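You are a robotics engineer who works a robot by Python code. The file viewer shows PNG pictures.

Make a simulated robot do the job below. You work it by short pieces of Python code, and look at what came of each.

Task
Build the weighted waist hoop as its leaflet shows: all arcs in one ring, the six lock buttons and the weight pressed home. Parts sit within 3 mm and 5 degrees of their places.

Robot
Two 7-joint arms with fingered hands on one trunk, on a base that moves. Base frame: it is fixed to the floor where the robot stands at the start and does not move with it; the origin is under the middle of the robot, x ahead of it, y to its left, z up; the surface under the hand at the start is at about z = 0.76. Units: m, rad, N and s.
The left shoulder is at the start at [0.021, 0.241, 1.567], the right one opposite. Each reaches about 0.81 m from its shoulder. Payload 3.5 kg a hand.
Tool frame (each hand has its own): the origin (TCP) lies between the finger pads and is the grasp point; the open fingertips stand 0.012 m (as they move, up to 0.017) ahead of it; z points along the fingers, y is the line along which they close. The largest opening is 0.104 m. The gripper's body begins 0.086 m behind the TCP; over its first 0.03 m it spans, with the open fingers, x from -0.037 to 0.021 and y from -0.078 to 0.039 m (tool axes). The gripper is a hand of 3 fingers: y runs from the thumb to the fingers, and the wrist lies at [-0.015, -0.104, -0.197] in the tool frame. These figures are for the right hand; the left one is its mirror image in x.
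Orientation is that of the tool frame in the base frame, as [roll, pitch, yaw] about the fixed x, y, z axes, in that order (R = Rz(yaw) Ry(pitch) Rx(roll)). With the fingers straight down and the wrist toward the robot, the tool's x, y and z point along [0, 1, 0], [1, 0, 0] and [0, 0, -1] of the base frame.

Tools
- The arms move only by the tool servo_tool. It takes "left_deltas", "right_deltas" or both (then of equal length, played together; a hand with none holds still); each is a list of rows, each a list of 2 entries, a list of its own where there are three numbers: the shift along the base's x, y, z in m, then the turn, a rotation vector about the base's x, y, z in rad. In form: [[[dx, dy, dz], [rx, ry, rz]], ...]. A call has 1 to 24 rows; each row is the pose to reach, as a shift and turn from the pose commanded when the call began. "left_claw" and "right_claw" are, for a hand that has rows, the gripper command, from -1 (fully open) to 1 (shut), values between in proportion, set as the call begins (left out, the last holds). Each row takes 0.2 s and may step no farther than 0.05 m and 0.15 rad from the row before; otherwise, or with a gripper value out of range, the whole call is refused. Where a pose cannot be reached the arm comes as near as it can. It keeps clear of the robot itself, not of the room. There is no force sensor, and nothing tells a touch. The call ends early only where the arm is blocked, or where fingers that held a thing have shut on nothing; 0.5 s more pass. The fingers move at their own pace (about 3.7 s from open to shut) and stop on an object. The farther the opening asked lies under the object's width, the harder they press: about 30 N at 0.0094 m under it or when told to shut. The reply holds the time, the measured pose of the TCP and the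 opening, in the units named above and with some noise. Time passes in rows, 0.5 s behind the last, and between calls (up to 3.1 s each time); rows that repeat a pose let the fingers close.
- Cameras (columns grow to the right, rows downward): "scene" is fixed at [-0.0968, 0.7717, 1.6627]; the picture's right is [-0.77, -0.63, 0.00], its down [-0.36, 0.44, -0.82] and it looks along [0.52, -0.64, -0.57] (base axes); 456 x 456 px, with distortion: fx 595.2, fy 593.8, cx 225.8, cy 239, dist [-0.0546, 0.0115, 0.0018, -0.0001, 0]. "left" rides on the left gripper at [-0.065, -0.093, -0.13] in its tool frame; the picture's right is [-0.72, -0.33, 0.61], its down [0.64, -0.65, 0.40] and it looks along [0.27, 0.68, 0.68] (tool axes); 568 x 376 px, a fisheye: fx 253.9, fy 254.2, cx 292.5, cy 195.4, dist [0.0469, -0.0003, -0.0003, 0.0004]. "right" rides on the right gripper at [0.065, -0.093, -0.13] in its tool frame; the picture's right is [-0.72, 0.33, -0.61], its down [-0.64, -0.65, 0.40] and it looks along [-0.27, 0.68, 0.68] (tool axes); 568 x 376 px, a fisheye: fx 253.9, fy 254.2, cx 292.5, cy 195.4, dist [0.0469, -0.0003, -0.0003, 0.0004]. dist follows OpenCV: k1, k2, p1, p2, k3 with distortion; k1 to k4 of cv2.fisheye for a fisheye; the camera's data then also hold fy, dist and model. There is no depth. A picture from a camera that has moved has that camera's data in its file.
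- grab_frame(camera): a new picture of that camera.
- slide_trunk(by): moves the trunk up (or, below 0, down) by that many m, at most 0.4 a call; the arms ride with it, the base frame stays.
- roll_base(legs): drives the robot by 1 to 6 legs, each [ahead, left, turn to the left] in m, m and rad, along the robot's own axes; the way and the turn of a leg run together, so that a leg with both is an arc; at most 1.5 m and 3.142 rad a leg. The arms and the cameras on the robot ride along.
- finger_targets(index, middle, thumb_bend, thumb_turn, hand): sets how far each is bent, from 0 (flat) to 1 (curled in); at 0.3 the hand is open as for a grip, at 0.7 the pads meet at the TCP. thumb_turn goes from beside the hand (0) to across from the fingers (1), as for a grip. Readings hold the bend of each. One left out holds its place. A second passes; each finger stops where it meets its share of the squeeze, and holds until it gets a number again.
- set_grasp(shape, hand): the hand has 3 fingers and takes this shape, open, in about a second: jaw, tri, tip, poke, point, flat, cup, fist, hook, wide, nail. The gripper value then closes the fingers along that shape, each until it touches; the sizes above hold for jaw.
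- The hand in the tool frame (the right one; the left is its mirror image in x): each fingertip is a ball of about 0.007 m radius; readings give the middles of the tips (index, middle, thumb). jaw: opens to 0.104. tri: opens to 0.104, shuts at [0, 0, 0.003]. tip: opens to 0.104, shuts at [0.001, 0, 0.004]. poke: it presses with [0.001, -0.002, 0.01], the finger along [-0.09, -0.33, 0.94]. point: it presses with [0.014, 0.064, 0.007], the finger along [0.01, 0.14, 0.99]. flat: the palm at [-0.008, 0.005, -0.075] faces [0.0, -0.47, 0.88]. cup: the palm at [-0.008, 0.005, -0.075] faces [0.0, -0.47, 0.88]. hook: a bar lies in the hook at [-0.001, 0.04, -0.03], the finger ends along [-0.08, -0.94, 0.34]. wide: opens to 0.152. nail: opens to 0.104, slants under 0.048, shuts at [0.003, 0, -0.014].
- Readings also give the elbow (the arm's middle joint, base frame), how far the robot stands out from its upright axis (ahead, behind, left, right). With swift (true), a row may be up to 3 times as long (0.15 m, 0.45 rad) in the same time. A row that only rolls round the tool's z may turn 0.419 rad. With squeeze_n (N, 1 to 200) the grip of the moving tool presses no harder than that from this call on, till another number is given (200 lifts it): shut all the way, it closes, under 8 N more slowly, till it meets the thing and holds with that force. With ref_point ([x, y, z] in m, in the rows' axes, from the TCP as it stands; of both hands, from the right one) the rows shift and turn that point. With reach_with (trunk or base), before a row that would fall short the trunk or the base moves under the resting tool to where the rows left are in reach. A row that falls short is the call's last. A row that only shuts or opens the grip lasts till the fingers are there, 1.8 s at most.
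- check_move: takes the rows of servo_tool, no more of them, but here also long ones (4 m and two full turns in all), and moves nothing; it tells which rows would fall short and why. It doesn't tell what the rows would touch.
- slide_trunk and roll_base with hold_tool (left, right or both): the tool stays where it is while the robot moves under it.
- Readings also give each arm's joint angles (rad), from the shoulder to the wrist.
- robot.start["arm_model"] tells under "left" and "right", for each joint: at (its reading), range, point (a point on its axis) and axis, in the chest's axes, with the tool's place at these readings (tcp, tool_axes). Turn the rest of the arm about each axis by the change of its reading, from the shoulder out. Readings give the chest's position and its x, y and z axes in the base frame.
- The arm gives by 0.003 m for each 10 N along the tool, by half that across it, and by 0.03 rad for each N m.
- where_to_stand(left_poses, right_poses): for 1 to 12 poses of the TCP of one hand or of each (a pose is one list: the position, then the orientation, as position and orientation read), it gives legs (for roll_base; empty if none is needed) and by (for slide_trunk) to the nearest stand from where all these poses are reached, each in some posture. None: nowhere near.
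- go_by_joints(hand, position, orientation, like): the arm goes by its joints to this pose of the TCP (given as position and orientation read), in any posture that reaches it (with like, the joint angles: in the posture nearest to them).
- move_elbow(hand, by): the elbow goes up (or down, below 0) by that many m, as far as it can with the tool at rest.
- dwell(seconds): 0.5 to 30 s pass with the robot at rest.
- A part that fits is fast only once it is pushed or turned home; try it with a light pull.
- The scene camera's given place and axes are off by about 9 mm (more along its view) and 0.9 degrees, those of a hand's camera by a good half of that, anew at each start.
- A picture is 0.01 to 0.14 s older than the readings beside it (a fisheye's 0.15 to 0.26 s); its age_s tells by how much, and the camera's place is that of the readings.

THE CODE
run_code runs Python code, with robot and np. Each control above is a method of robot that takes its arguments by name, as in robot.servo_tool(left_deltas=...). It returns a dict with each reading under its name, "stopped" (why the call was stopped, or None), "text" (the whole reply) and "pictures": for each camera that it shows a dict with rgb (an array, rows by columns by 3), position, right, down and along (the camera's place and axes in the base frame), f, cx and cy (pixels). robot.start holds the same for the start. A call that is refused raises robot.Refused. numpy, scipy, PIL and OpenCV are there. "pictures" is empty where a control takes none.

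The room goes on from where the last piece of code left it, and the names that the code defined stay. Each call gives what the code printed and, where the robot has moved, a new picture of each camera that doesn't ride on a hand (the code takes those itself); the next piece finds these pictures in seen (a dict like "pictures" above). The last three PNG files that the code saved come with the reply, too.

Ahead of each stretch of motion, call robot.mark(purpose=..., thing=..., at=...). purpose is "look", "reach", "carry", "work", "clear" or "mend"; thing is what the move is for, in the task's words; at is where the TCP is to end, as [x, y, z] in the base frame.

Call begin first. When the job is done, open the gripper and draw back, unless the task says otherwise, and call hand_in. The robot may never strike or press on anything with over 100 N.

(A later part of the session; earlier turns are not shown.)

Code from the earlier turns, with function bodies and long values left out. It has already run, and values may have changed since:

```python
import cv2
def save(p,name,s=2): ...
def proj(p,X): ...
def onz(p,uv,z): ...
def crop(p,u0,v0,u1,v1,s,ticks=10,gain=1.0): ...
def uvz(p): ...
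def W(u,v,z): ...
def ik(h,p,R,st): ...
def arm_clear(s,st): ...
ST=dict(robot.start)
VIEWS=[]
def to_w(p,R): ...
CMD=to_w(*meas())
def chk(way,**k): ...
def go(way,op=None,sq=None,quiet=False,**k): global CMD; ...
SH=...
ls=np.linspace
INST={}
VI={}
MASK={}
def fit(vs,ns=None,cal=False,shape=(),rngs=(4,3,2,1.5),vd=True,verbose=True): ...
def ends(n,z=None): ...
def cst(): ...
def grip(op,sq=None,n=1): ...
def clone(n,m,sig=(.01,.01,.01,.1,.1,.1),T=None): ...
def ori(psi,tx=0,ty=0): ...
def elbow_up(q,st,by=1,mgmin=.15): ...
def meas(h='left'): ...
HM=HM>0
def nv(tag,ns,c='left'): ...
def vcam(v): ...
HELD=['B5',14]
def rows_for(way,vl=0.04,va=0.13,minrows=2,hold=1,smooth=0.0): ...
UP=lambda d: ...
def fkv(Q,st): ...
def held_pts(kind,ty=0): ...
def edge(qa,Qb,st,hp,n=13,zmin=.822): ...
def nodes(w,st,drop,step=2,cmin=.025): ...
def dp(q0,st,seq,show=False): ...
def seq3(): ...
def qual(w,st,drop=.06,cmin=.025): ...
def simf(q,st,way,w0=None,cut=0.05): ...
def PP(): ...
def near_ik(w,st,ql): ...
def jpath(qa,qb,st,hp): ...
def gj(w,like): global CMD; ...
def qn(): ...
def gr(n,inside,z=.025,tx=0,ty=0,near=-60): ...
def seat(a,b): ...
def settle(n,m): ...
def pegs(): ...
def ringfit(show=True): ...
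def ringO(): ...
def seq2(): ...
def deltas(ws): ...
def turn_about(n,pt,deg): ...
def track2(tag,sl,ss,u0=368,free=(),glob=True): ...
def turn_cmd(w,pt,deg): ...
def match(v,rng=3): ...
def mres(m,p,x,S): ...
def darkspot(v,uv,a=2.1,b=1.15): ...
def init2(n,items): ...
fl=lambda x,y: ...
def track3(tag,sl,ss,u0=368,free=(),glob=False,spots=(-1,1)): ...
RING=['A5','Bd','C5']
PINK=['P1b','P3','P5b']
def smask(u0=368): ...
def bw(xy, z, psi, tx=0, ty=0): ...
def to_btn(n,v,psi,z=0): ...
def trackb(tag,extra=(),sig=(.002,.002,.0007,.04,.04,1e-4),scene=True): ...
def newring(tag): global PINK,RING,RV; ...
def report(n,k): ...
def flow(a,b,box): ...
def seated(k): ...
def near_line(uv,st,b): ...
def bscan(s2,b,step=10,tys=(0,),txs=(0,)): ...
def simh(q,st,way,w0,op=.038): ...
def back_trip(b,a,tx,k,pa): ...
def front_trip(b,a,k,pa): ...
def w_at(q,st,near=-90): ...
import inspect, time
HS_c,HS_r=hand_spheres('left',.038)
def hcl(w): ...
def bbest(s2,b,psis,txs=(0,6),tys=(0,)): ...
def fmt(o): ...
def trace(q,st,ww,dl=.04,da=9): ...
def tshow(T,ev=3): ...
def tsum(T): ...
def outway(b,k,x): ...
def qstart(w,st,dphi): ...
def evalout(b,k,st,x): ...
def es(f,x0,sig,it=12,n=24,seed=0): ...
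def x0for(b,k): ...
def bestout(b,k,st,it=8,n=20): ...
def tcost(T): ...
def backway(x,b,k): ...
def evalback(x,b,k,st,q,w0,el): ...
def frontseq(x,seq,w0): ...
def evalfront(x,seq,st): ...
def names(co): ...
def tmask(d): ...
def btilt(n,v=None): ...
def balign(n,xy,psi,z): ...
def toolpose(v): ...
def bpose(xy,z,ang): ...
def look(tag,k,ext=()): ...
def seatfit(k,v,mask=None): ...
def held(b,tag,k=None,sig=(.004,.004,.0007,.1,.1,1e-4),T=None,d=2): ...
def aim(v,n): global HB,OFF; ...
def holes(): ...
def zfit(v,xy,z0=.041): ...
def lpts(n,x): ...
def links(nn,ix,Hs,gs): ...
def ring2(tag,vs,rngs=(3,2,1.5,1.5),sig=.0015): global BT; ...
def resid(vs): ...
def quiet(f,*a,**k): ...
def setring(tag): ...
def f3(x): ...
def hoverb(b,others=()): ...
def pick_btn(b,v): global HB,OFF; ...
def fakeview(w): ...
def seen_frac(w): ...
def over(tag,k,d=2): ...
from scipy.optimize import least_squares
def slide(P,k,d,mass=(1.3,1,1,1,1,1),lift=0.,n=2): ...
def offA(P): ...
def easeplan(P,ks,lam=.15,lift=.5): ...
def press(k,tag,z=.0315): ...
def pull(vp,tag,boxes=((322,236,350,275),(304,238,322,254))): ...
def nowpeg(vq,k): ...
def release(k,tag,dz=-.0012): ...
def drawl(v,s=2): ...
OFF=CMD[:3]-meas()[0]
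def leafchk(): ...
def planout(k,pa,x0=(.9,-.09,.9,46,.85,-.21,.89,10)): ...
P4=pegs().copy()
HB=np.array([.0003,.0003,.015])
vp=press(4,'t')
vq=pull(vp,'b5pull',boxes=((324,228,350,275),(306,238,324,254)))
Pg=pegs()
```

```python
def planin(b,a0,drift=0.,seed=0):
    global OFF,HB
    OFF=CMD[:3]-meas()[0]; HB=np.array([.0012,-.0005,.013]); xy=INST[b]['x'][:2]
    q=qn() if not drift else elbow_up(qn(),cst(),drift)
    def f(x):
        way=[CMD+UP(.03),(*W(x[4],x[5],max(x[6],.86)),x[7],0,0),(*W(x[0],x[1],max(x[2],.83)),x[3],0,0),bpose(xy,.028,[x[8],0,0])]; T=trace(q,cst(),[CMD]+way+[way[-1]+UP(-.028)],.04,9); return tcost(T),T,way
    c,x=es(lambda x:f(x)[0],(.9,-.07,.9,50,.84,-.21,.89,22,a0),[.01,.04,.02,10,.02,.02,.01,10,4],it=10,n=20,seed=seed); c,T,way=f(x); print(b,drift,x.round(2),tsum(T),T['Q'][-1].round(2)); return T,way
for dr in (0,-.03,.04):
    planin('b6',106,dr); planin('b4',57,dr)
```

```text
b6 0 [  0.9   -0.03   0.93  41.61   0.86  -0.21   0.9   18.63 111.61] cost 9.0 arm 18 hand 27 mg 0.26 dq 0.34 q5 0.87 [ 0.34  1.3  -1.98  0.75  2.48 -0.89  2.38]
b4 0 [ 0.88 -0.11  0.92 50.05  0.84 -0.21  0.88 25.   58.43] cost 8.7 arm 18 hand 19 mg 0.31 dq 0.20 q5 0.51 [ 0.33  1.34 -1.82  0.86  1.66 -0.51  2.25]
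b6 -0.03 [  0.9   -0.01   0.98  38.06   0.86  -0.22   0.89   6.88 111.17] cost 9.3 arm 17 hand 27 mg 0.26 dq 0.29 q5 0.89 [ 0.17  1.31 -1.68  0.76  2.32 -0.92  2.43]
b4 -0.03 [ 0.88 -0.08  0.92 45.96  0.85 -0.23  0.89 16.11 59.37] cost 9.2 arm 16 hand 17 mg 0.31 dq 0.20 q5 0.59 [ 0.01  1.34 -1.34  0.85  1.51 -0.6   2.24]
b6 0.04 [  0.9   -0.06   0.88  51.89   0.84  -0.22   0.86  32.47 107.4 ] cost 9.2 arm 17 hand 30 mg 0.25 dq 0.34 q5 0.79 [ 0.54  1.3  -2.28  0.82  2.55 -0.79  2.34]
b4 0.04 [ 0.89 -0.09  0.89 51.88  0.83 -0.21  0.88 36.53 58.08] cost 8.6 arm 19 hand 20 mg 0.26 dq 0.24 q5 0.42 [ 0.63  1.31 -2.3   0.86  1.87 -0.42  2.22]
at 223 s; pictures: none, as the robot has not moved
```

```python
print(uvz(np.r_[INST['b6']['x'][:2],0]),uvz(np.r_[INST['b4']['x'][:2],0]))
def drawseg(v,segs,box,s,gain=1.5):
    im=crop(VIEWS[v],*box,s,gain=gain,ticks=20); p=vcam(v)
    for a,b,col in segs:
        for q in proj(p,ls(np.array(a),np.array(b),40)): cv2.circle(im,(int((q[0]-box[0]+.5)*s),int((q[1]-box[1]+.5)*s)),1,col,-1)
    return im
segs=[(W(.35,.32,.78),W(.97,.32,.78),(0,255,0)),(W(.35,.31,.762),W(.97,.31,.762),(255,0,0))]
save(drawseg(114,segs,(150,60,480,300),3.5),'a.png',1); save(drawseg(85,segs,(400,60,568,376),3),'b.png',1); save(drawseg(112,segs,(110,280,200,376),8),'c.png',1)
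```

```text
[0.833  0.2816 0.    ] [0.9201 0.2523 0.    ]
at 223 s; pictures: a.png, b.png, c.png
```

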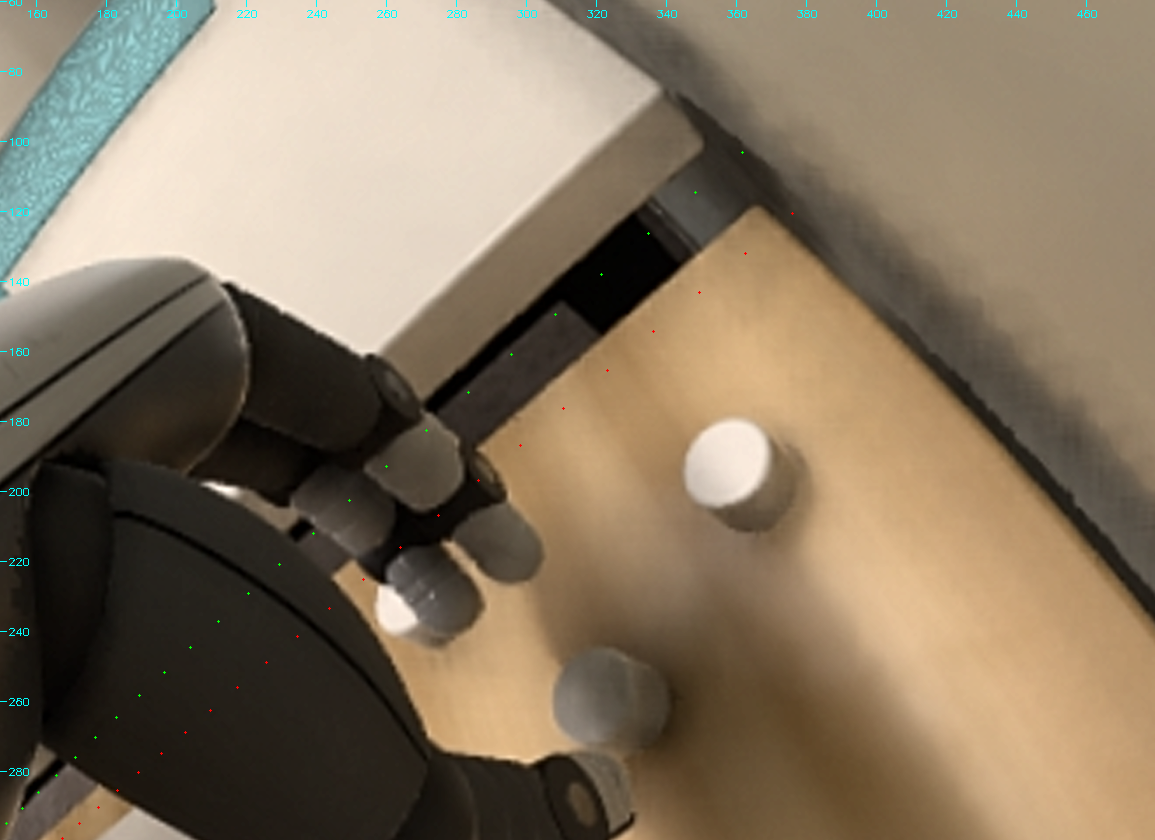

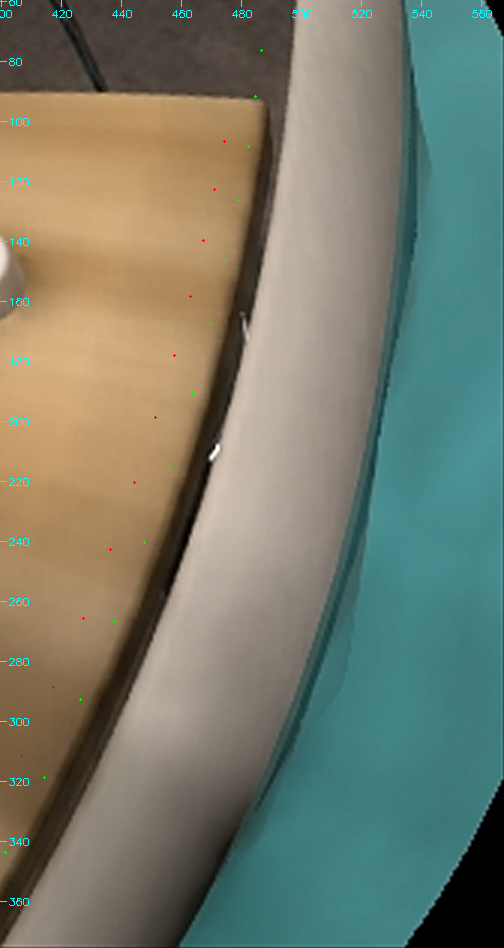

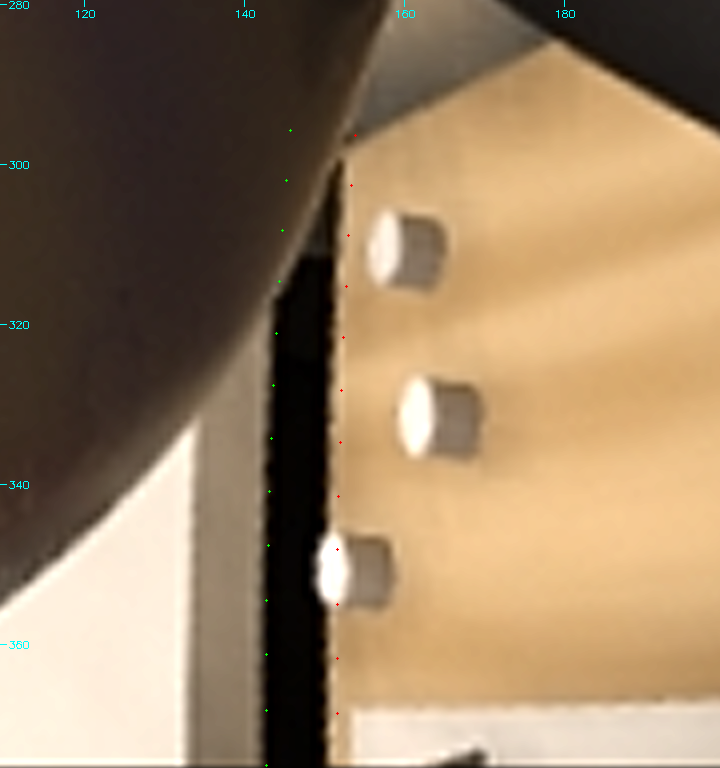

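```python
def linefit(obs,x0):
    def f(x):
        r=[]
        for v,px_ in obs:
            uv=proj(vcam(v),ls(np.array(W(.3,x[0],x[1])),np.array(W(1.0,x[0],x[1])),1500)); dd=np.linalg.norm(uv-px_,axis=1); i=min(dd.argmin(),1498); t=uv[i+1]-uv[i]; r.append(np.cross(np.r_[t/np.linalg.norm(t),0],np.r_[px_-uv[i],0])[2])
        return r
    r=least_squares(f,x0,diff_step=1e-4); return r.x,np.round(r.fun,1)
print('top',linefit([(114,(338,86)),(114,(258,161)),(112,(133.5,333)),(112,(132.5,370))],[.35,.81]))
print('bottom',linefit([(114,(350,101)),(114,(272,174)),(112,(143,333)),(112,(142,370))],[.35,.78]))
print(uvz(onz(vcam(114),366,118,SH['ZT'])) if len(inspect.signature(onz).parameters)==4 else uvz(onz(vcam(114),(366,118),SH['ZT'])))
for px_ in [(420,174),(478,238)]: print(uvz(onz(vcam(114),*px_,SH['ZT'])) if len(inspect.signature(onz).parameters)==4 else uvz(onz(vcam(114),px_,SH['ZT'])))
w=bw(INST['b6']['x'][:2],0,110); Hs=w[:3]+HS_c@ori(*w[3:]).T; print(np.c_[uvz(Hs),HS_r].round(3))
```

```text
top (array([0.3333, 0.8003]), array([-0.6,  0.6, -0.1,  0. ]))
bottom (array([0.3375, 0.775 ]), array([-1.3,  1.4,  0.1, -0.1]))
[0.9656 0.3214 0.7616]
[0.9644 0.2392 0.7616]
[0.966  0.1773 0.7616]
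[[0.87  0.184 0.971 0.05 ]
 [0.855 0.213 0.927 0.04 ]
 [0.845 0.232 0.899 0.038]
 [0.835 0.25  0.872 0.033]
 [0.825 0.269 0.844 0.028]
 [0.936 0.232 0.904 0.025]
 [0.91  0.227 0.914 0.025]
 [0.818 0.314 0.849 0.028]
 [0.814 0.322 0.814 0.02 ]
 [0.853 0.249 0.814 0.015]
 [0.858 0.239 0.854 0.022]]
at 223 s; pictures: none, as the robot has not moved
```

```python
t_,R_=toolpose(84); box=(235,215,310,290); s=13
def drawtool(v,t_,R_,box,s,xs=(-.01,),gain=2):
    im=crop(VIEWS[v],*box,s,gain=gain,ticks=20); p=vcam(v); f=lambda q:(int((q[0]-box[0]+.5)*s),int((q[1]-box[1]+.5)*s))
    for x_,col in zip(xs,((0,255,0),(255,0,255))):
        for y_ in (.02,.03,.04,.05,.06):
            for z_ in (0,-.013,-.026,-.04,-.06):
                q=proj(p,(t_+R_@[x_,y_,z_])[None])[0]; cv2.circle(im,f(q),3 if z_==-.026 else 2,col,-1)
                if z_==0: cv2.putText(im,'%d'%(y_*1e3),f(q+[0,2]),0,.4,col,1)
    return im
save(drawtool(83,t_,R_,box,s,xs=(-.009,.014)),'a.png',1); save(drawtool(84,t_,R_,(200,130,320,250),8,xs=(-.009,.014),gain=2.5),'b.png',1)
```

```text
at 223 s; pictures: a.png, b.png
```

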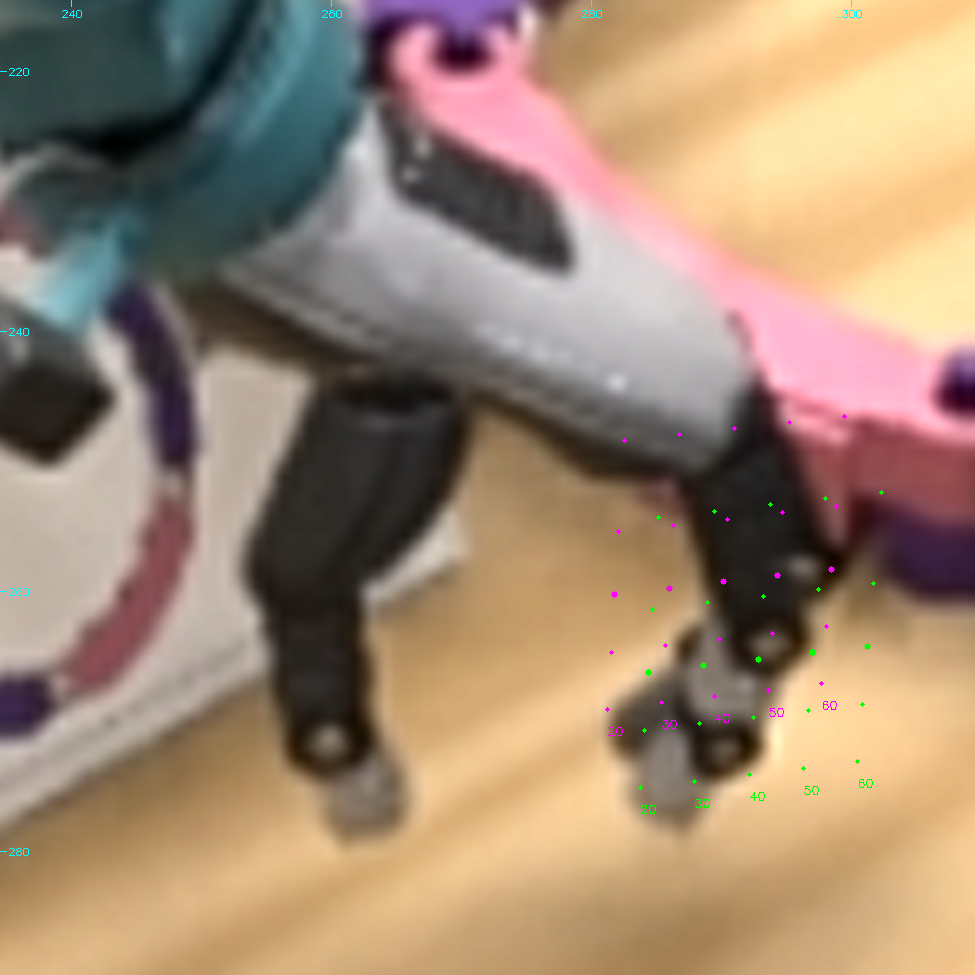

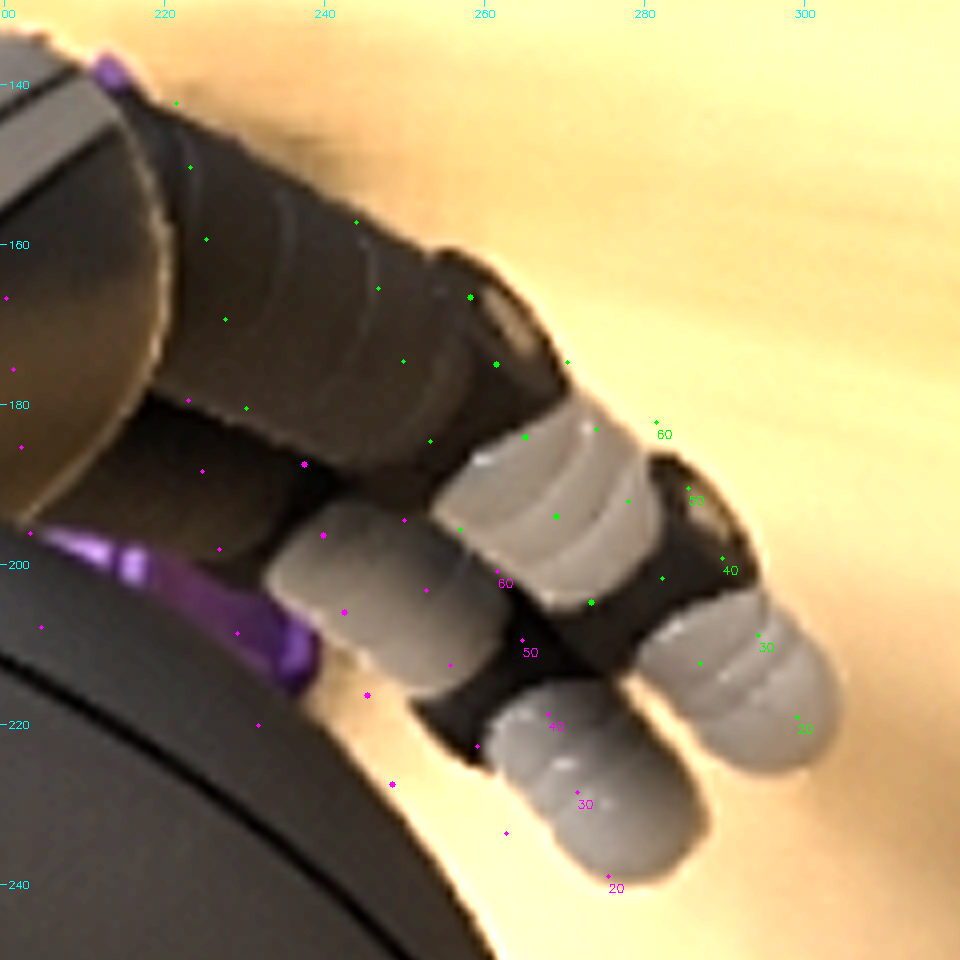

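```python
FS=np.array([[-.010,.041,-.034,.0105],[.013,.049,-.032,.0105],[-.008,.033,-.012,.009],[.012,.036,-.011,.009],[-.009,.037,-.023,.009],[.0125,.043,-.022,.009],[0,-.032,-.013,.01],[0,-.034,-.03,.011],[0,-.036,-.05,.014]])
def ltab(w):
    P=uvz(np.array(w[:3])+FS[:,:3]@ori(*w[3:]).T); return (np.hypot(np.maximum(.333-P[:,1],0),np.maximum(P[:,2]-.8,0))-FS[:,3]).min()
HB=np.array([.0012,-.0005,.013]); OFF=np.zeros(3); xy=INST['b6']['x'][:2]
for dz in (0,-.045):
  st=list(cst()); st[3]+=dz; st[4]*=1-dz/.27
  for ty in (0,-6):
    for a in (110,120,130,140,150,160,-50,-70):
        w=bpose(xy,0,[a,0,ty]); s=ik('left',w[:3],ori(*w[3:]),st); txt='--'
        if s is not None:
            ac=arm_clear(s,st); k_=np.where((s['Q'][:,2]<0)&(s['Q'][:,0]<1.9)&(s['mg']>.15)&(s['Q'][:,5]<0))[0]
            if len(k_): i=k_[ac[k_].argmax()]; txt='arm %.0f q %s'%(ac[i]*1e3,s['Q'][i].round(2))
        print(dz,ty,a,'table %.0f'%(ltab(w)*1e3),'hand',np.round(np.array(hcl(w))*1e3),txt)
print(ltab(bpose(INST['b4']['x'][:2],0,[58,0,0])))
```

```text
0 0 110 table 2 hand [74. 30.] arm 18 q [ 0.56  1.29 -2.33  0.81  2.63 -0.82  2.33]
0 0 120 table 4 hand [90. 23.] arm 17 q [ 0.26  1.25 -1.91  0.6   2.6  -1.02  2.38]
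0 0 130 table 7 hand [102.  19.] --
0 0 140 table 11 hand [99. 19.] --
0 0 150 table 16 hand [96. 16.] --
0 0 160 table 22 hand [94.  8.] --
0 0 -50 table 19 hand [  2. 103.] arm -2 q [-1.    1.08 -0.46  0.83 -2.09 -0.77 -2.36]
0 0 -70 table 12 hand [ 26. 113.] --
0 -6 110 table 5 hand [59. 44.] arm 11 q [ 0.67  1.33 -2.37  0.97  2.38 -0.7   2.61]
0 -6 120 table 7 hand [75. 35.] arm 16 q [ 0.59  1.28 -2.36  0.81  2.65 -0.84  2.54]
0 -6 130 table 11 hand [91. 29.] arm 15 q [ 0.29  1.24 -1.94  0.6   2.62 -1.04  2.59]
0 -6 140 table 15 hand [94. 27.] --
0 -6 150 table 21 hand [93. 24.] --
0 -6 160 table 27 hand [93. 13.] --
0 -6 -50 table 16 hand [ 9. 97.] arm 8 q [-0.88  0.94 -0.23  0.56 -2.67 -0.86 -1.98]
0 -6 -70 table 10 hand [ 38. 105.] --
-0.045 0 110 table 2 hand [74. 30.] arm 23 q [ 0.7   1.51 -2.21  1.05  2.27 -0.85  2.5 ]
-0.045 0 120 table 4 hand [90. 23.] arm 29 q [ 0.77  1.43 -2.41  0.91  2.58 -0.93  2.43]
-0.045 0 130 table 7 hand [102.  19.] arm 26 q [ 0.44  1.39 -2.08  0.74  2.7  -1.09  2.45]
-0.045 0 140 table 11 hand [99. 19.] arm 16 q [ 0.06  1.31 -1.57  0.51  2.66 -1.28  2.53]
-0.045 0 150 table 16 hand [96. 16.] --
-0.045 0 160 table 22 hand [94.  8.] --
-0.045 0 -50 table 19 hand [  2. 103.] arm -17 q [-0.89  1.37 -1.07  1.07 -1.5  -1.03 -2.5 ]
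-0.045 0 -70 table 12 hand [ 26. 113.] arm -7 q [-0.99  1.22 -0.73  0.77 -2.06 -1.08 -2.44]
-0.045 -6 110 table 5 hand [59. 44.] arm 14 q [ 0.69  1.55 -2.14  1.18  2.02 -0.79  2.77]
-0.045 -6 120 table 7 hand [75. 35.] arm 21 q [ 0.79  1.5  -2.3   1.05  2.29 -0.86  2.71]
-0.045 -6 130 table 11 hand [91. 29.] arm 28 q [ 0.65  1.44 -2.23  0.91  2.52 -0.97  2.66]
-0.045 -6 140 table 15 hand [94. 27.] arm 24 q [ 0.36  1.39 -1.93  0.73  2.65 -1.12  2.68]
-0.045 -6 150 table 21 hand [93. 24.] arm 12 q [ 0.1   1.29 -1.61  0.47  2.68 -1.32  2.72]
-0.045 -6 160 table 27 hand [93. 13.] --
-0.045 -6 -50 table 16 hand [ 9. 97.] arm -7 q [-0.98  1.27 -0.87  0.89 -1.77 -1.04 -2.27]
-0.045 -6 -70 table 10 hand [ 38. 105.] --
0.02085078048022862
at 223 s; pictures: none, as the robot has not moved
```

```python
def planin(b,ang,hb,h=.022,seed=0):
    global OFF,HB
    OFF=CMD[:3]-meas()[0]; OFF[2]=.0005; HB=np.array(hb); xy=INST[b]['x'][:2]; q=qn()
    def f(x):
        wv=bpose(xy,h,ang); l1=np.array([*W(x[0],x[1],max(x[2],.83)),x[3],0,0]); d=l1-wv; pre=wv+d*min(.5,.05/np.linalg.norm(d[:2])); pre[2]=max(pre[2],wv[2]+.025)
        way=[CMD+UP(.03),(*W(x[4],x[5],max(x[6],.86)),x[7],0,0),l1,pre,wv]; T=trace(q,cst(),[CMD]+way+[wv+UP(-h/2),wv+UP(-h)],.04,9); return tcost(T),T,way
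    c,x=es(lambda x:f(x)[0],(.9,-.05,.91,46,.85,-.21,.89,20),[.01,.04,.02,10,.02,.02,.01,10],it=10,n=20,seed=seed); c,T,way=f(x); print(b,x.round(2),tsum(T),T['Q'][-3].round(2),T['Q'][-1].round(2)); print((T['ch']*1e3).round(0),(T['ca']*1e3).round(0)); return T,way
T,way=planin('b6',[117,0,-3],[.001,.0025,.0132]); chk(way+[way[-1]+UP(-.022)],smooth=.7,vl=.05,va=.16)
```

```text
b6 [ 0.9   0.09  0.94 48.38  0.88 -0.22  0.93 17.32] cost 9.3 arm 19 hand 26 mg 0.25 dq 0.35 q5 0.88 [ 0.54  1.39 -2.15  0.89  2.44 -0.88  2.53] [ 0.45  1.29 -2.13  0.75  2.56 -0.89  2.46]
[ 95. 103.  84.  70.  55.  45.  43.  43.  48.  62.  54.  52.  49.  47.  47.  46.  44.  43.  42.  53.  46.  39.  33.  29.  27.  26.  27.  27.  27.] [ 73.  81.  91. 103. 112. 109.  97.  87.  81.  83.  93.  85.  73.  64.  64.  69.  75.  80.  87.  74.  63.  55.  52.  52.  50.  44.  36.  27.  19.]
24 every row is in reach
left fingertips at the last pose, as now bent (base frame): [[0.86, 0.186, 0.772], [0.845, 0.179, 0.771], [0.88, 0.138, 0.772]]
at 223 s; pictures: scene
```

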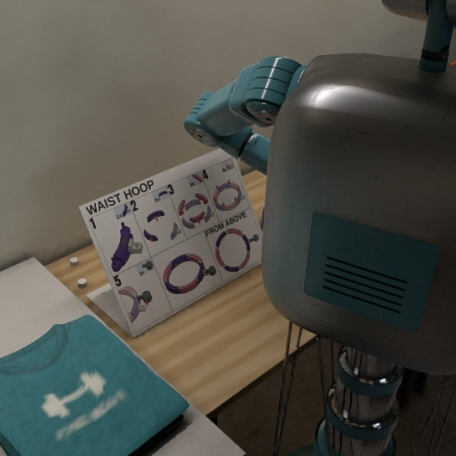

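```python
gs_=inspect.getsource(go).replace("def go(way,op=None,sq=None,quiet=False,**k):","def go(way,op=None,sq=None,quiet=False,op2=None,**k):").replace("        if sq is not None","        if op2 is not None and i>0: kw['left_claw']=claw(op2)\n        if sq is not None"); exec(gs_,globals())
robot.mark(purpose='reach',thing='lock button',at=[float(a) for a in (way[-1]+UP(-.022))[:3]])
print(len(rows_for(way,smooth=1)))
go(way,smooth=1,op2=.028); v=hoverb('b6',['b4']); print(ST['left_fingertips']); leafchk()
T=trace(qn(),cst(),[to_w(*meas()),to_w(*meas())+UP(-.022)]); print(tsum(T),T['Q'][-1].round(2))
segs=[(W(.6,.333,.8),W(.97,.333,.8),(0,255,0))]; save(drawseg(v,segs,(150,100,450,330),4),'a.png',1)
```

```text
30
stopped None t 230.1 pos [0.8677, 0.1608, 0.7951] rpy [3.142, 0.049, -2.667] w 0.0282
 q [0.501, 1.393, -2.093, 0.892, 2.424, -0.883, 2.534] E [0.7341, 0.0224, 1.2196] chest [0.1992, -0.0264, 1.2981] hd -80.1
 err mm [-1.  -0.1 -0.9] deg [-0.    0.22  0.07] rows 30
view 122 b6hover left
[ 1.  -0.9] [ 0.3  0.2  0.4 -0.   0.1 -0. ] inhand [ 2.9  1.2 34.1] act-cmd [-0.9 -0.4 -1.5]
[[-0.0062, 0.0206, 0.0035], [0.0117, 0.0217, 0.004], [0.001, -0.0204, 0.0031]]
view 123 leaf scene
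 leaflet [-0. -0.] [-0. -0.]
cost 3.4 arm 19 hand 28 mg 0.32 dq 0.15 q5 0.88 [ 0.42  1.28 -2.09  0.74  2.54 -0.9   2.47]
at 230 s; pictures: scene, o.png, a.png
```

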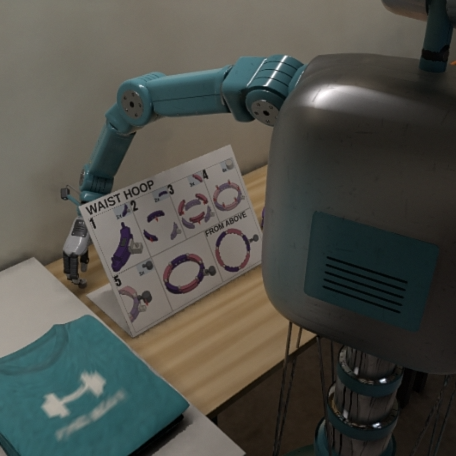

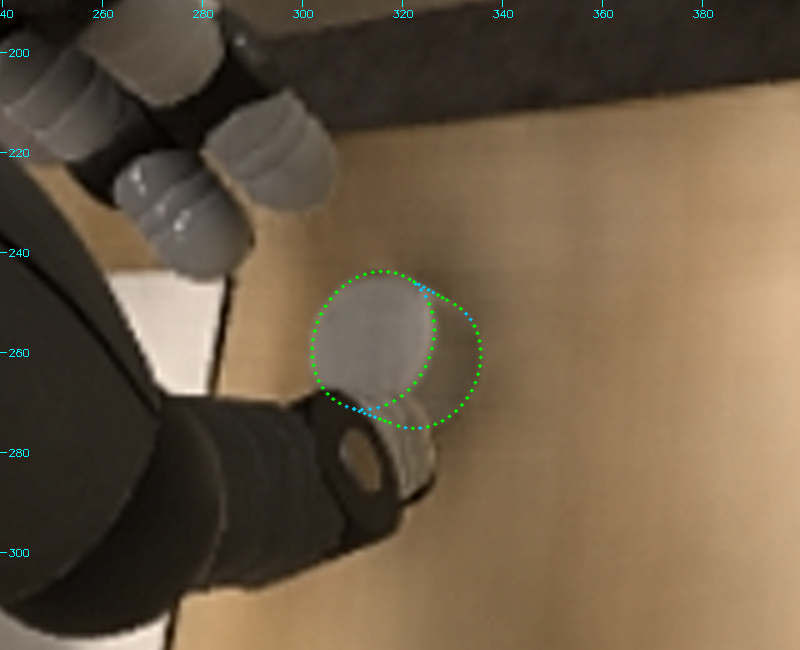

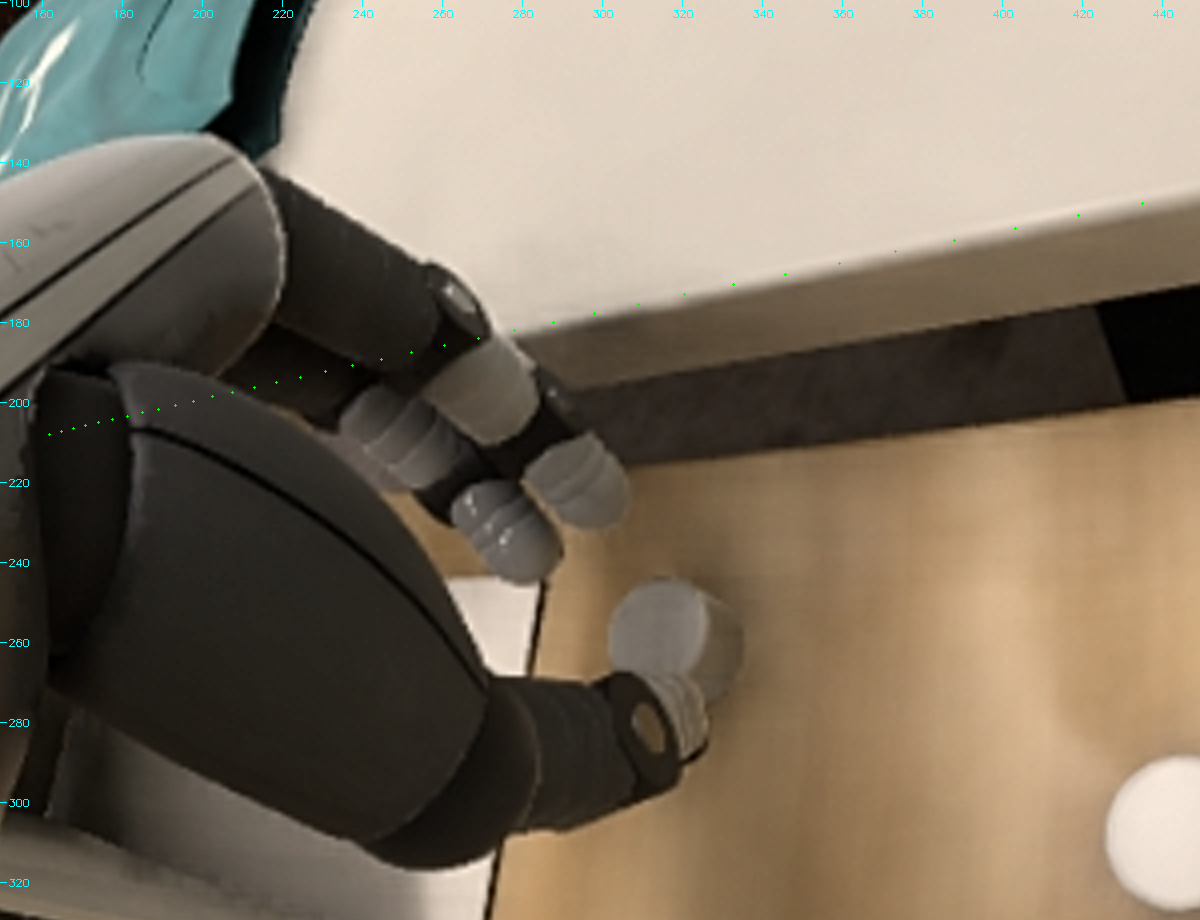

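```python
def pick_btn(b,v,hb):
    global OFF,HB
    OFF=CMD[:3]-toolpose(v)[0]; HB=np.array(hb); w=bpose(INST[b]['x'][:2],0,list(CMD[3:])); m=w+UP(.015); print('table',ltab(w-np.r_[OFF,0,0,0]))
    go([m,w] if CMD[2]>m[2]+.003 else [w],vl=.012,hold=0,smooth=.4,quiet=True); grip(0,20)
    return held(b,b+'grip',d=3)
n,v=pick_btn('b6',122,[.001,.002,.0127]); leafchk()
```

```text
table 0.00714243151574496
 err mm [-1.1 -0.4  0.5] deg [0.   0.23 0.07] rows 4
stopped None t 232.7 pos [0.8669, 0.1593, 0.7754] rpy [3.142, 0.049, -2.667] w 0.0134
 q [0.426, 1.304, -2.072, 0.773, 2.512, -0.897, 2.489] E [0.7256, 0.0188, 1.1912] chest [0.1991, -0.0265, 1.2981] hd -80.1
 tips [[-0.0071, 0.012, 0.0046], [0.0109, 0.0125, 0.0044], [-0.0005, -0.0141, 0.0019]] [0.66, 0.66, 0.64, 1.0]
view 124 b6grip left
 inhand [ 2.8  0.9 14.7] axis [-3.1  0.5] z 0.2  [[-0.0071, 0.012, 0.0046], [0.0109, 0.0125, 0.0044], [-0.0005, -0.0141, 0.0019]]
view 125 leaf scene
 leaflet [-0. -0.] [-0. -0.]
at 233 s; pictures: scene, o.png
```

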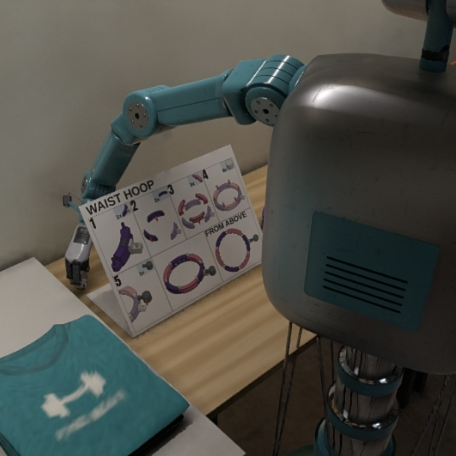

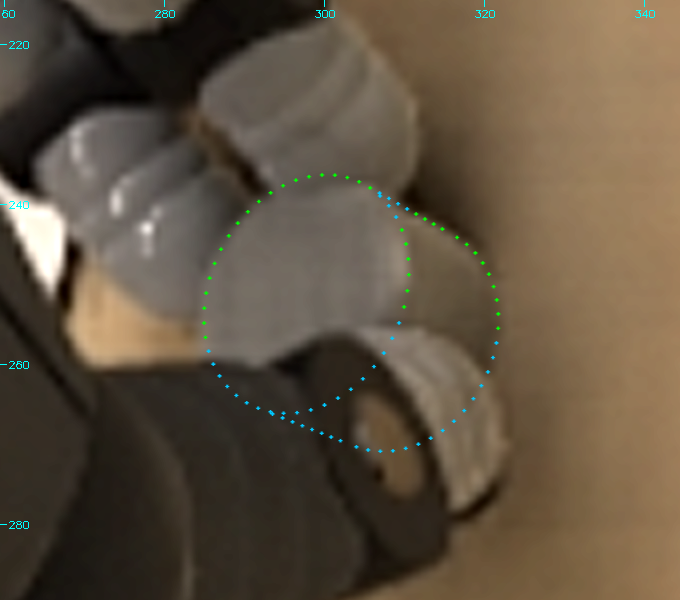

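```python
def planout(k,ang,x0=(.9,.05,.93,48,.87,-.21,.91,18)):
    def f(x):
        wv=bpose(Pg[k],.062,ang); l2=np.array([*W(x[4],x[5],max(x[6],.865)),x[7],0,0]); d=l2-wv; pre=wv+d*min(.5,.045/np.linalg.norm(d[:2])); pre[2]=max(pre[2],wv[2]+.014)
        way=[CMD+UP(.035),(*W(x[0],x[1],max(x[2],.83)),x[3],0,0),l2,pre,wv]; T=trace(qn(),cst(),[CMD,CMD+UP(.015)]+way+[wv+UP(-.03)],.04,9); return tcost(T),T,way
    c,x=es(lambda x:f(x)[0],x0,[.01,.04,.02,10,.02,.02,.01,10],it=8,n=16); c,T,way=f(x); print(ang,x.round(2),tsum(T),seen_frac(way[-1]),'end',(T['ch'][-2:]*1e3).round(0),(T['ca'][-2:]*1e3).round(0)); return T,way
aim(124,HELD[0]); Pg=pegs()
for pa in (-30,-15,0): T,way=planout(3,[pa,1,0])
```

```text
[-30, 1, 0] [ 0.9   0.12  0.92 45.8   0.87 -0.23  0.93 10.61] cost 8.2 arm 21 hand 27 mg 0.26 dq 0.30 q5 0.88 [7, 13, 13, 8, 0, 0] end [35. 30.] [85. 74.]
[-15, 1, 0] [ 0.9   0.11  0.92 40.79  0.87 -0.21  0.93 15.18] cost 7.8 arm 21 hand 28 mg 0.26 dq 0.29 q5 0.88 [1, 13, 13, 7, 0, 0] end [42. 37.] [89. 78.]
[0, 1, 0] [ 0.89  0.12  0.92 48.73  0.87 -0.2   0.93 19.83] cost 7.6 arm 21 hand 28 mg 0.25 dq 0.30 q5 0.88 [0, 9, 13, 7, 0, 0] end [44. 45.] [90. 80.]
at 233 s; pictures: none, as the robot has not moved
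```

```python
ang=[-28,1,0]; T,way=planout(3,ang); print((T['ch']*1e3).round(0),(T['ca']*1e3).round(0)); chk(way,smooth=.7,vl=.05,va=.16); assert T['ch'].min()>.026 and T['ca'][2:].min()>.03
robot.mark(purpose='carry',thing='lock button',at=[float(a) for a in bpose(Pg[3],.04,ang)[:3]])
go(way,smooth=.8,hold=2,vl=.044,va=.14); n,v=over('v',3,d=4); leafchk()
```

```text
[-28, 1, 0] [ 0.9   0.12  0.92 46.13  0.86 -0.22  0.94 13.07] cost 8.1 arm 21 hand 27 mg 0.26 dq 0.30 q5 0.88 [6, 13, 13, 8, 0, 0] end [36. 31.] [86. 75.]
[28. 28. 28. 27. 29. 33. 38. 45. 48. 51. 46. 47. 48. 45. 42. 40. 36. 41. 58. 65. 59. 45. 40. 37. 35. 36. 31.] [ 21.  31.  44.  49.  50.  48.  45.  45.  48.  53.  61.  58.  57.  56.  55.  56.  60.  72.  90. 101.  86.  76.  73.  77.  82.  86.  75.]
23 every row is in reach
left fingertips at the last pose, as now bent (base frame): [[0.663, -0.319, 0.833], [0.672, -0.303, 0.833], [0.643, -0.3, 0.836]]
stopped None t 238.8 pos [0.6581, -0.309, 0.8382] rpy [-3.118, 0.003, 1.084] w 0.0124
 q [0.883, 1.155, -1.6, 1.923, 0.349, -1.288, 2.112] E [0.7159, -0.066, 1.1934] chest [0.1997, -0.027, 1.296] hd -80.1
 err mm [ 0.1 -3.1 -0.3] deg [-0.04  0.36  0.06] rows 27
view 126 v left
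O [ 0.5541 -0.4174] a -102.73 radial [ 0.3  0.6 -3.1  1.9 -1.  -0.9] tang [ 0.4 -0.1 -0.1  0.5 -0.9  0.2] gaps [148.8 149.3 149.9]
   off in frame of A [0.  0.  3.4 2.5 0.9 0.6]
 buttons z [('D0', np.float64(40.5), np.float64(3.0), array([0., 0.])), ('D1', np.float64(40.1), np.float64(0.2), array([-0.6, -0. ])), ('D5', np.float64(40.5), np.float64(3.0), array([0., 0.])), ('D4', np.float64(40.5), np.float64(3.0), array([0., 0.]))] VD [array([-0.1, -0.1, -0.1,  0. , -0.2,  0. ])]
[[0.4525, -0.5281], [0.5988, -0.5612], [0.6974, -0.4499], [0.6569, -0.3055], [0.5107, -0.2748], [0.4086, -0.3847]]
 inhand [ 1.5  0.5 14.6] axis [-0.4 -2.1] z 61.6 btn-peg [ 0.8 -2.7] [[-0.0071, 0.012, 0.0046], [0.0109, 0.0129, 0.0027], [-0.0009, -0.0142, 0.003]]
view 127 leaf scene
 leaflet [-0. -0.] [-0. -0.]
at 239 s; pictures: scene, o2.png, o.png
```

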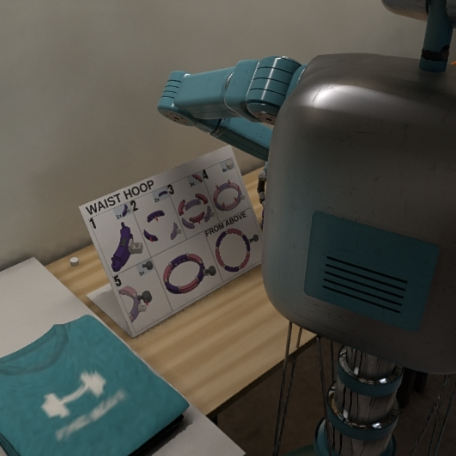

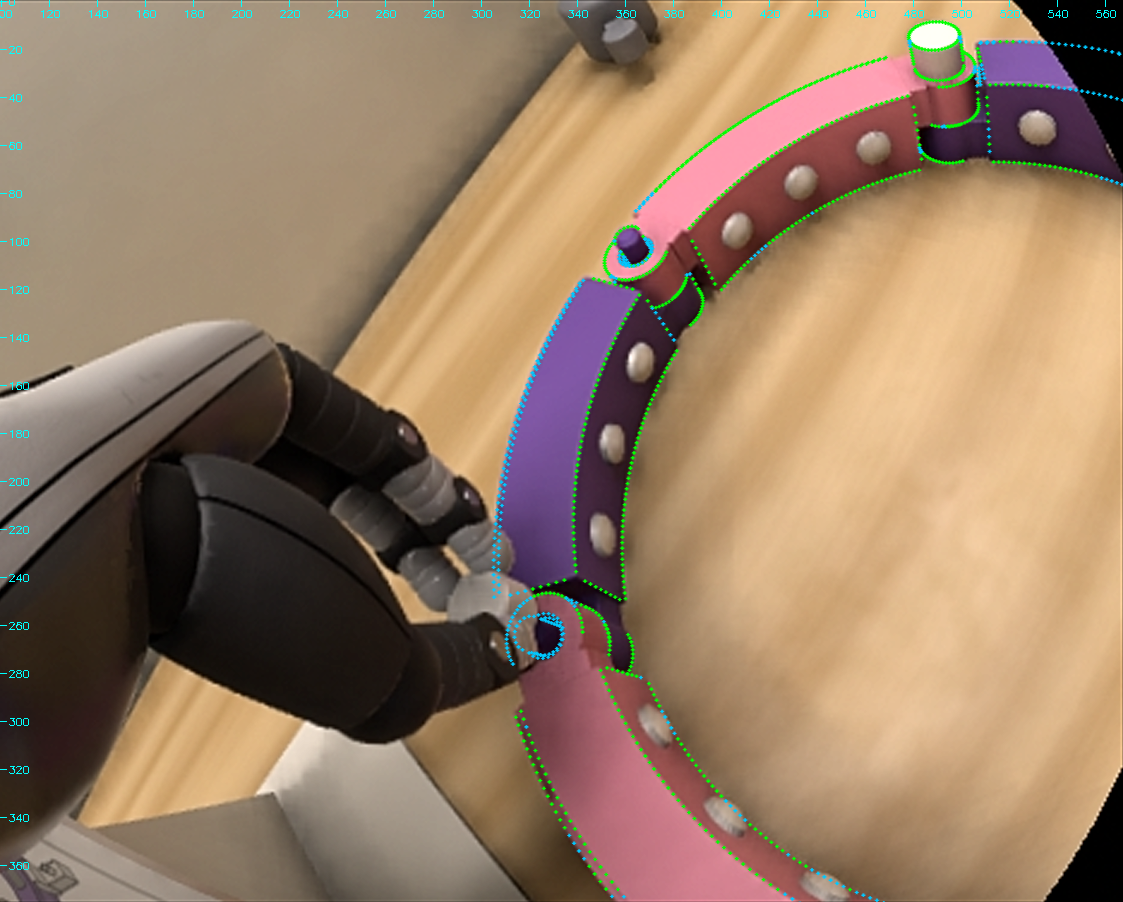

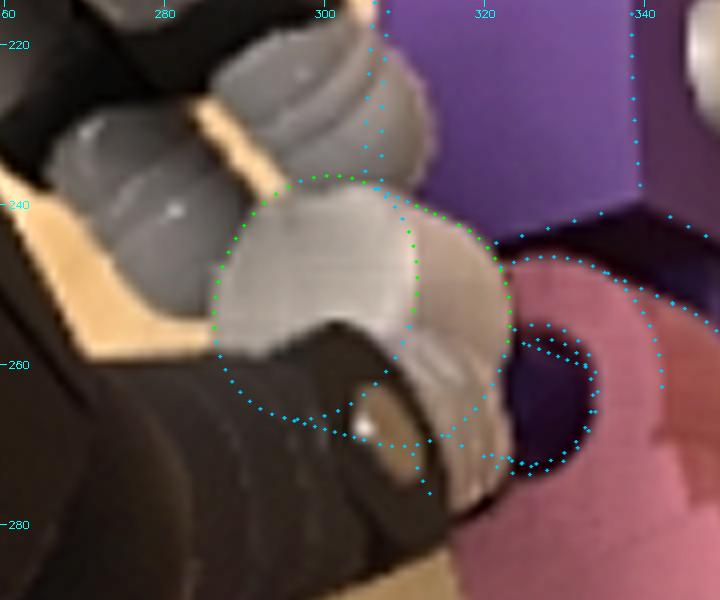

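```python
quiet(ring2,'v2',[121,126]); ringfit(); P3=pegs().copy()
aim(126,HELD[0]); HB=np.array([.0015,.0005,.0147]); ang=[-28,1.5,0]; print(OFF); OFF[1]-=.0005; vp=press(3,'w')
```

```text
O [ 0.5541 -0.4174] a -102.7 radial [-0.1  0.6 -3.2  1.9 -1.3 -1. ] tang [ 0.1 -0.2 -0.1  0.5 -0.8  0.5] gaps [148.8 149.2 149.1]
   off in frame of A [0.  0.  3.9 2.7 0.8 0.9]
[ 0.0001  0.0031 -0.0003]
corr [-0.7  2.1 -8.5]
 err mm [-1.  -1.5  7.6] deg [-0.58 -0.36  0.27] rows 11
view 128 w left
O [ 0.5539 -0.4168] a -102.54 radial [ 0.4  1.  -2.8  2.  -1.  -0.9] tang [ 0.3 -0.5  0.2  0.6 -0.9  0.2] gaps [149.7 149.3 149.9]
   off in frame of A [0.  0.  3.8 3.2 0.1 0.2]
 buttons z [('D0', np.float64(40.5), np.float64(3.0), array([0., 0.])), ('D1', np.float64(39.6), np.float64(0.3), array([-0. ,  0.5])), ('D5', np.float64(40.5), np.float64(3.0), array([0., 0.])), ('D4', np.float64(40.5), np.float64(3.0), array([0., 0.]))] VD [array([ 0.3, -0.3,  0.5,  0. ,  0.5,  0.2])]
 act-cmd [-0.8  0.3  6.7] lug in hand [ 2.3  0.2 12.9] peg moved [-0.6  0.9] [[-0.0065, 0.0109, 0.0044], [0.0115, 0.0141, 0.003], [-0.0012, -0.0149, 0.0033]]
n 39 mad px 0.308
  D3.129 [ 0.6559 -0.3048  0.0401] [0. 0. 0.] sd [0.53 0.11 0.64] [0.01 0.01 0.01]
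at 241 s; pictures: scene, o.png
```

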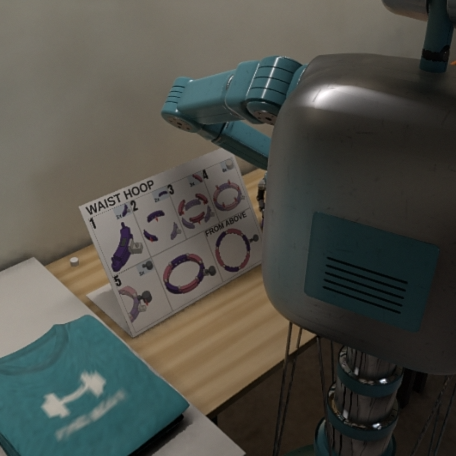

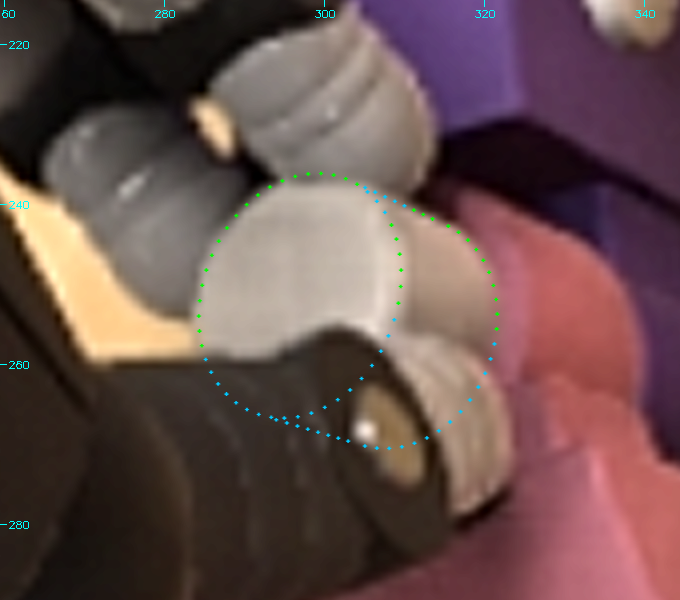

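```python
vq=pull(vp,'b6pull',boxes=((325,228,350,275),(306,238,324,254))); xb=nowpeg(vq,3); d=easeplan(P3,[3,2]); d1=easeplan(P3,[3]); print((offA(P3)*1e3).round(1).tolist(),xb[:2]-P3[3])
```

```text
err mm [-2.  -0.7 -0.8] deg [0.19 0.05 0.15] rows 6
view 129 b6pull left
(325, 228, 350, 275) [1.3 0.2] if at rest [ 2.8 -0.8]
(306, 238, 324, 254) [1.4 0.7] if at rest [ 3.1 -0.6]
 lifted z 42.6 shift [-1.1  0.4]
[3, 2] [[-1.1, -2.2], [0.6, 0.0]] left [1.3 0.6 0.6 1. ]
[3] [[-0.5, -3.0]] left [1.3 0.7 0.9 0.9]
[[-0.0, 0.0], [0.0, -0.0], [3.6, -1.6], [0.2, -2.6], [0.1, 0.8], [-0.1, 0.9]] [-0.0016  0.0013]
at 242 s; pictures: scene, o.png
```

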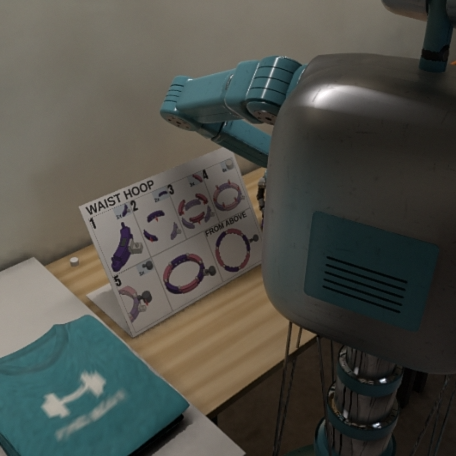

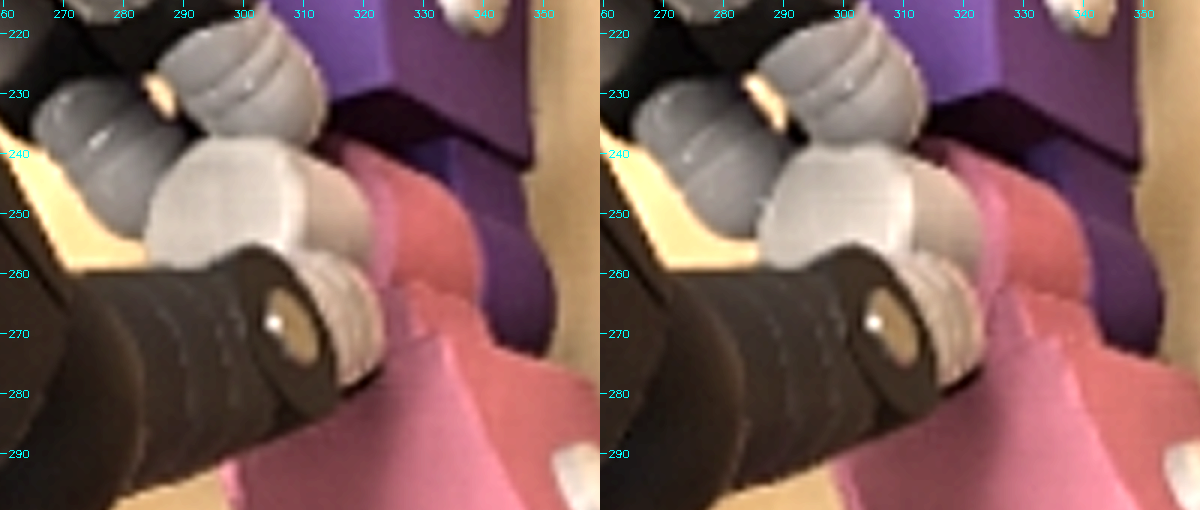

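```python
def lifted(vp,vq,k):
    mov=[n for n in RING+PINK if np.linalg.norm(ends(n)[:,:2]-pegs()[k],axis=1).min()<.01]; stat=[n for n in RING+PINK+BT if n not in mov]; ns=[]
    for n in mov: clone(n,'M'+n[:2],sig=(.002,.002,.003,.03,.03,.02)); ns.append('M'+n[:2])
    VI[vq]=stat+ns; MASK[vq]=HM; fit([vq],ns=ns,rngs=(4,3,2,1.5),verbose=False); print([(n,((ends(n,0)[:,2]-SH['ZT'])*1e3).round(1)) for n in ns],'hand rose',((toolpose(vq)[0]-toolpose(vp)[0])*1e3).round(1),[((ends(n,.03)[np.linalg.norm(ends(n)[:,:2]-pegs()[k],axis=1).argmin(),:2]-pegs()[k])*1e3).round(1) for n in ns])
lifted(vp,vq,3)
```

```text
[('MBd', array([0.8, 2.8])), ('MP3', array([3.5, 0.6]))] hand rose [-0.8  1.1  4.8] [array([-1.2,  1.2]), array([-0.6,  1.1])]
at 242 s; pictures: none, as the robot has not moved
```

```python
go([CMD+np.r_[.0005,-.0053,-.0008,0,0,0],CMD+np.r_[.0005,-.0053,-.0028,0,0,0]],vl=.003,hold=1,quiet=True)
setring('v2'); v=nv('x',[]); ring2('x',[v],rngs=(5,4,3,2,1.5),sig=.002); print(((pegs()-P3)*1e3).round(1).tolist()); d=easeplan(pegs(),[3,2]); d=easeplan(pegs(),[2])
```

```text
err mm [-1.5 -0.8  0.5] deg [0.08 0.04 0.19] rows 6
view 130 x left
O [ 0.554 -0.418] a -102.85 radial [-0.7 -0.4 -0.6 -0.5 -0.6  0.3] tang [ 0.   0.7 -0.6  0.1 -0.2 -0. ] gaps [148.4 149.1 149.8]
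   off in frame of A [0.  0.  1.6 1.2 1.1 0.8]
 buttons z [('D0', np.float64(40.5), np.float64(3.0), array([0., 0.])), ('D1', np.float64(39.6), np.float64(0.3), array([0.1, 0.4])), ('D5', np.float64(40.5), np.float64(3.0), array([0., 0.])), ('D4', np.float64(40.5), np.float64(3.0), array([0., 0.]))] VD [array([ 0.2,  0.3,  0.4, -0. , -0.1, -0.1])]
[[-0.1, 0.2], [-0.0, 0.5], [2.1, -2.0], [-1.2, -2.9], [-0.5, 0.0], [-1.2, 0.6]]
[3, 2] [[-1.1, 1.2], [0.5, 0.6]] left [1.7 0.7 0.6 0.3]
[2] [[-0.4, 0.6]] left [1.7 0.5 1.3 0.6]
at 244 s; pictures: scene
```

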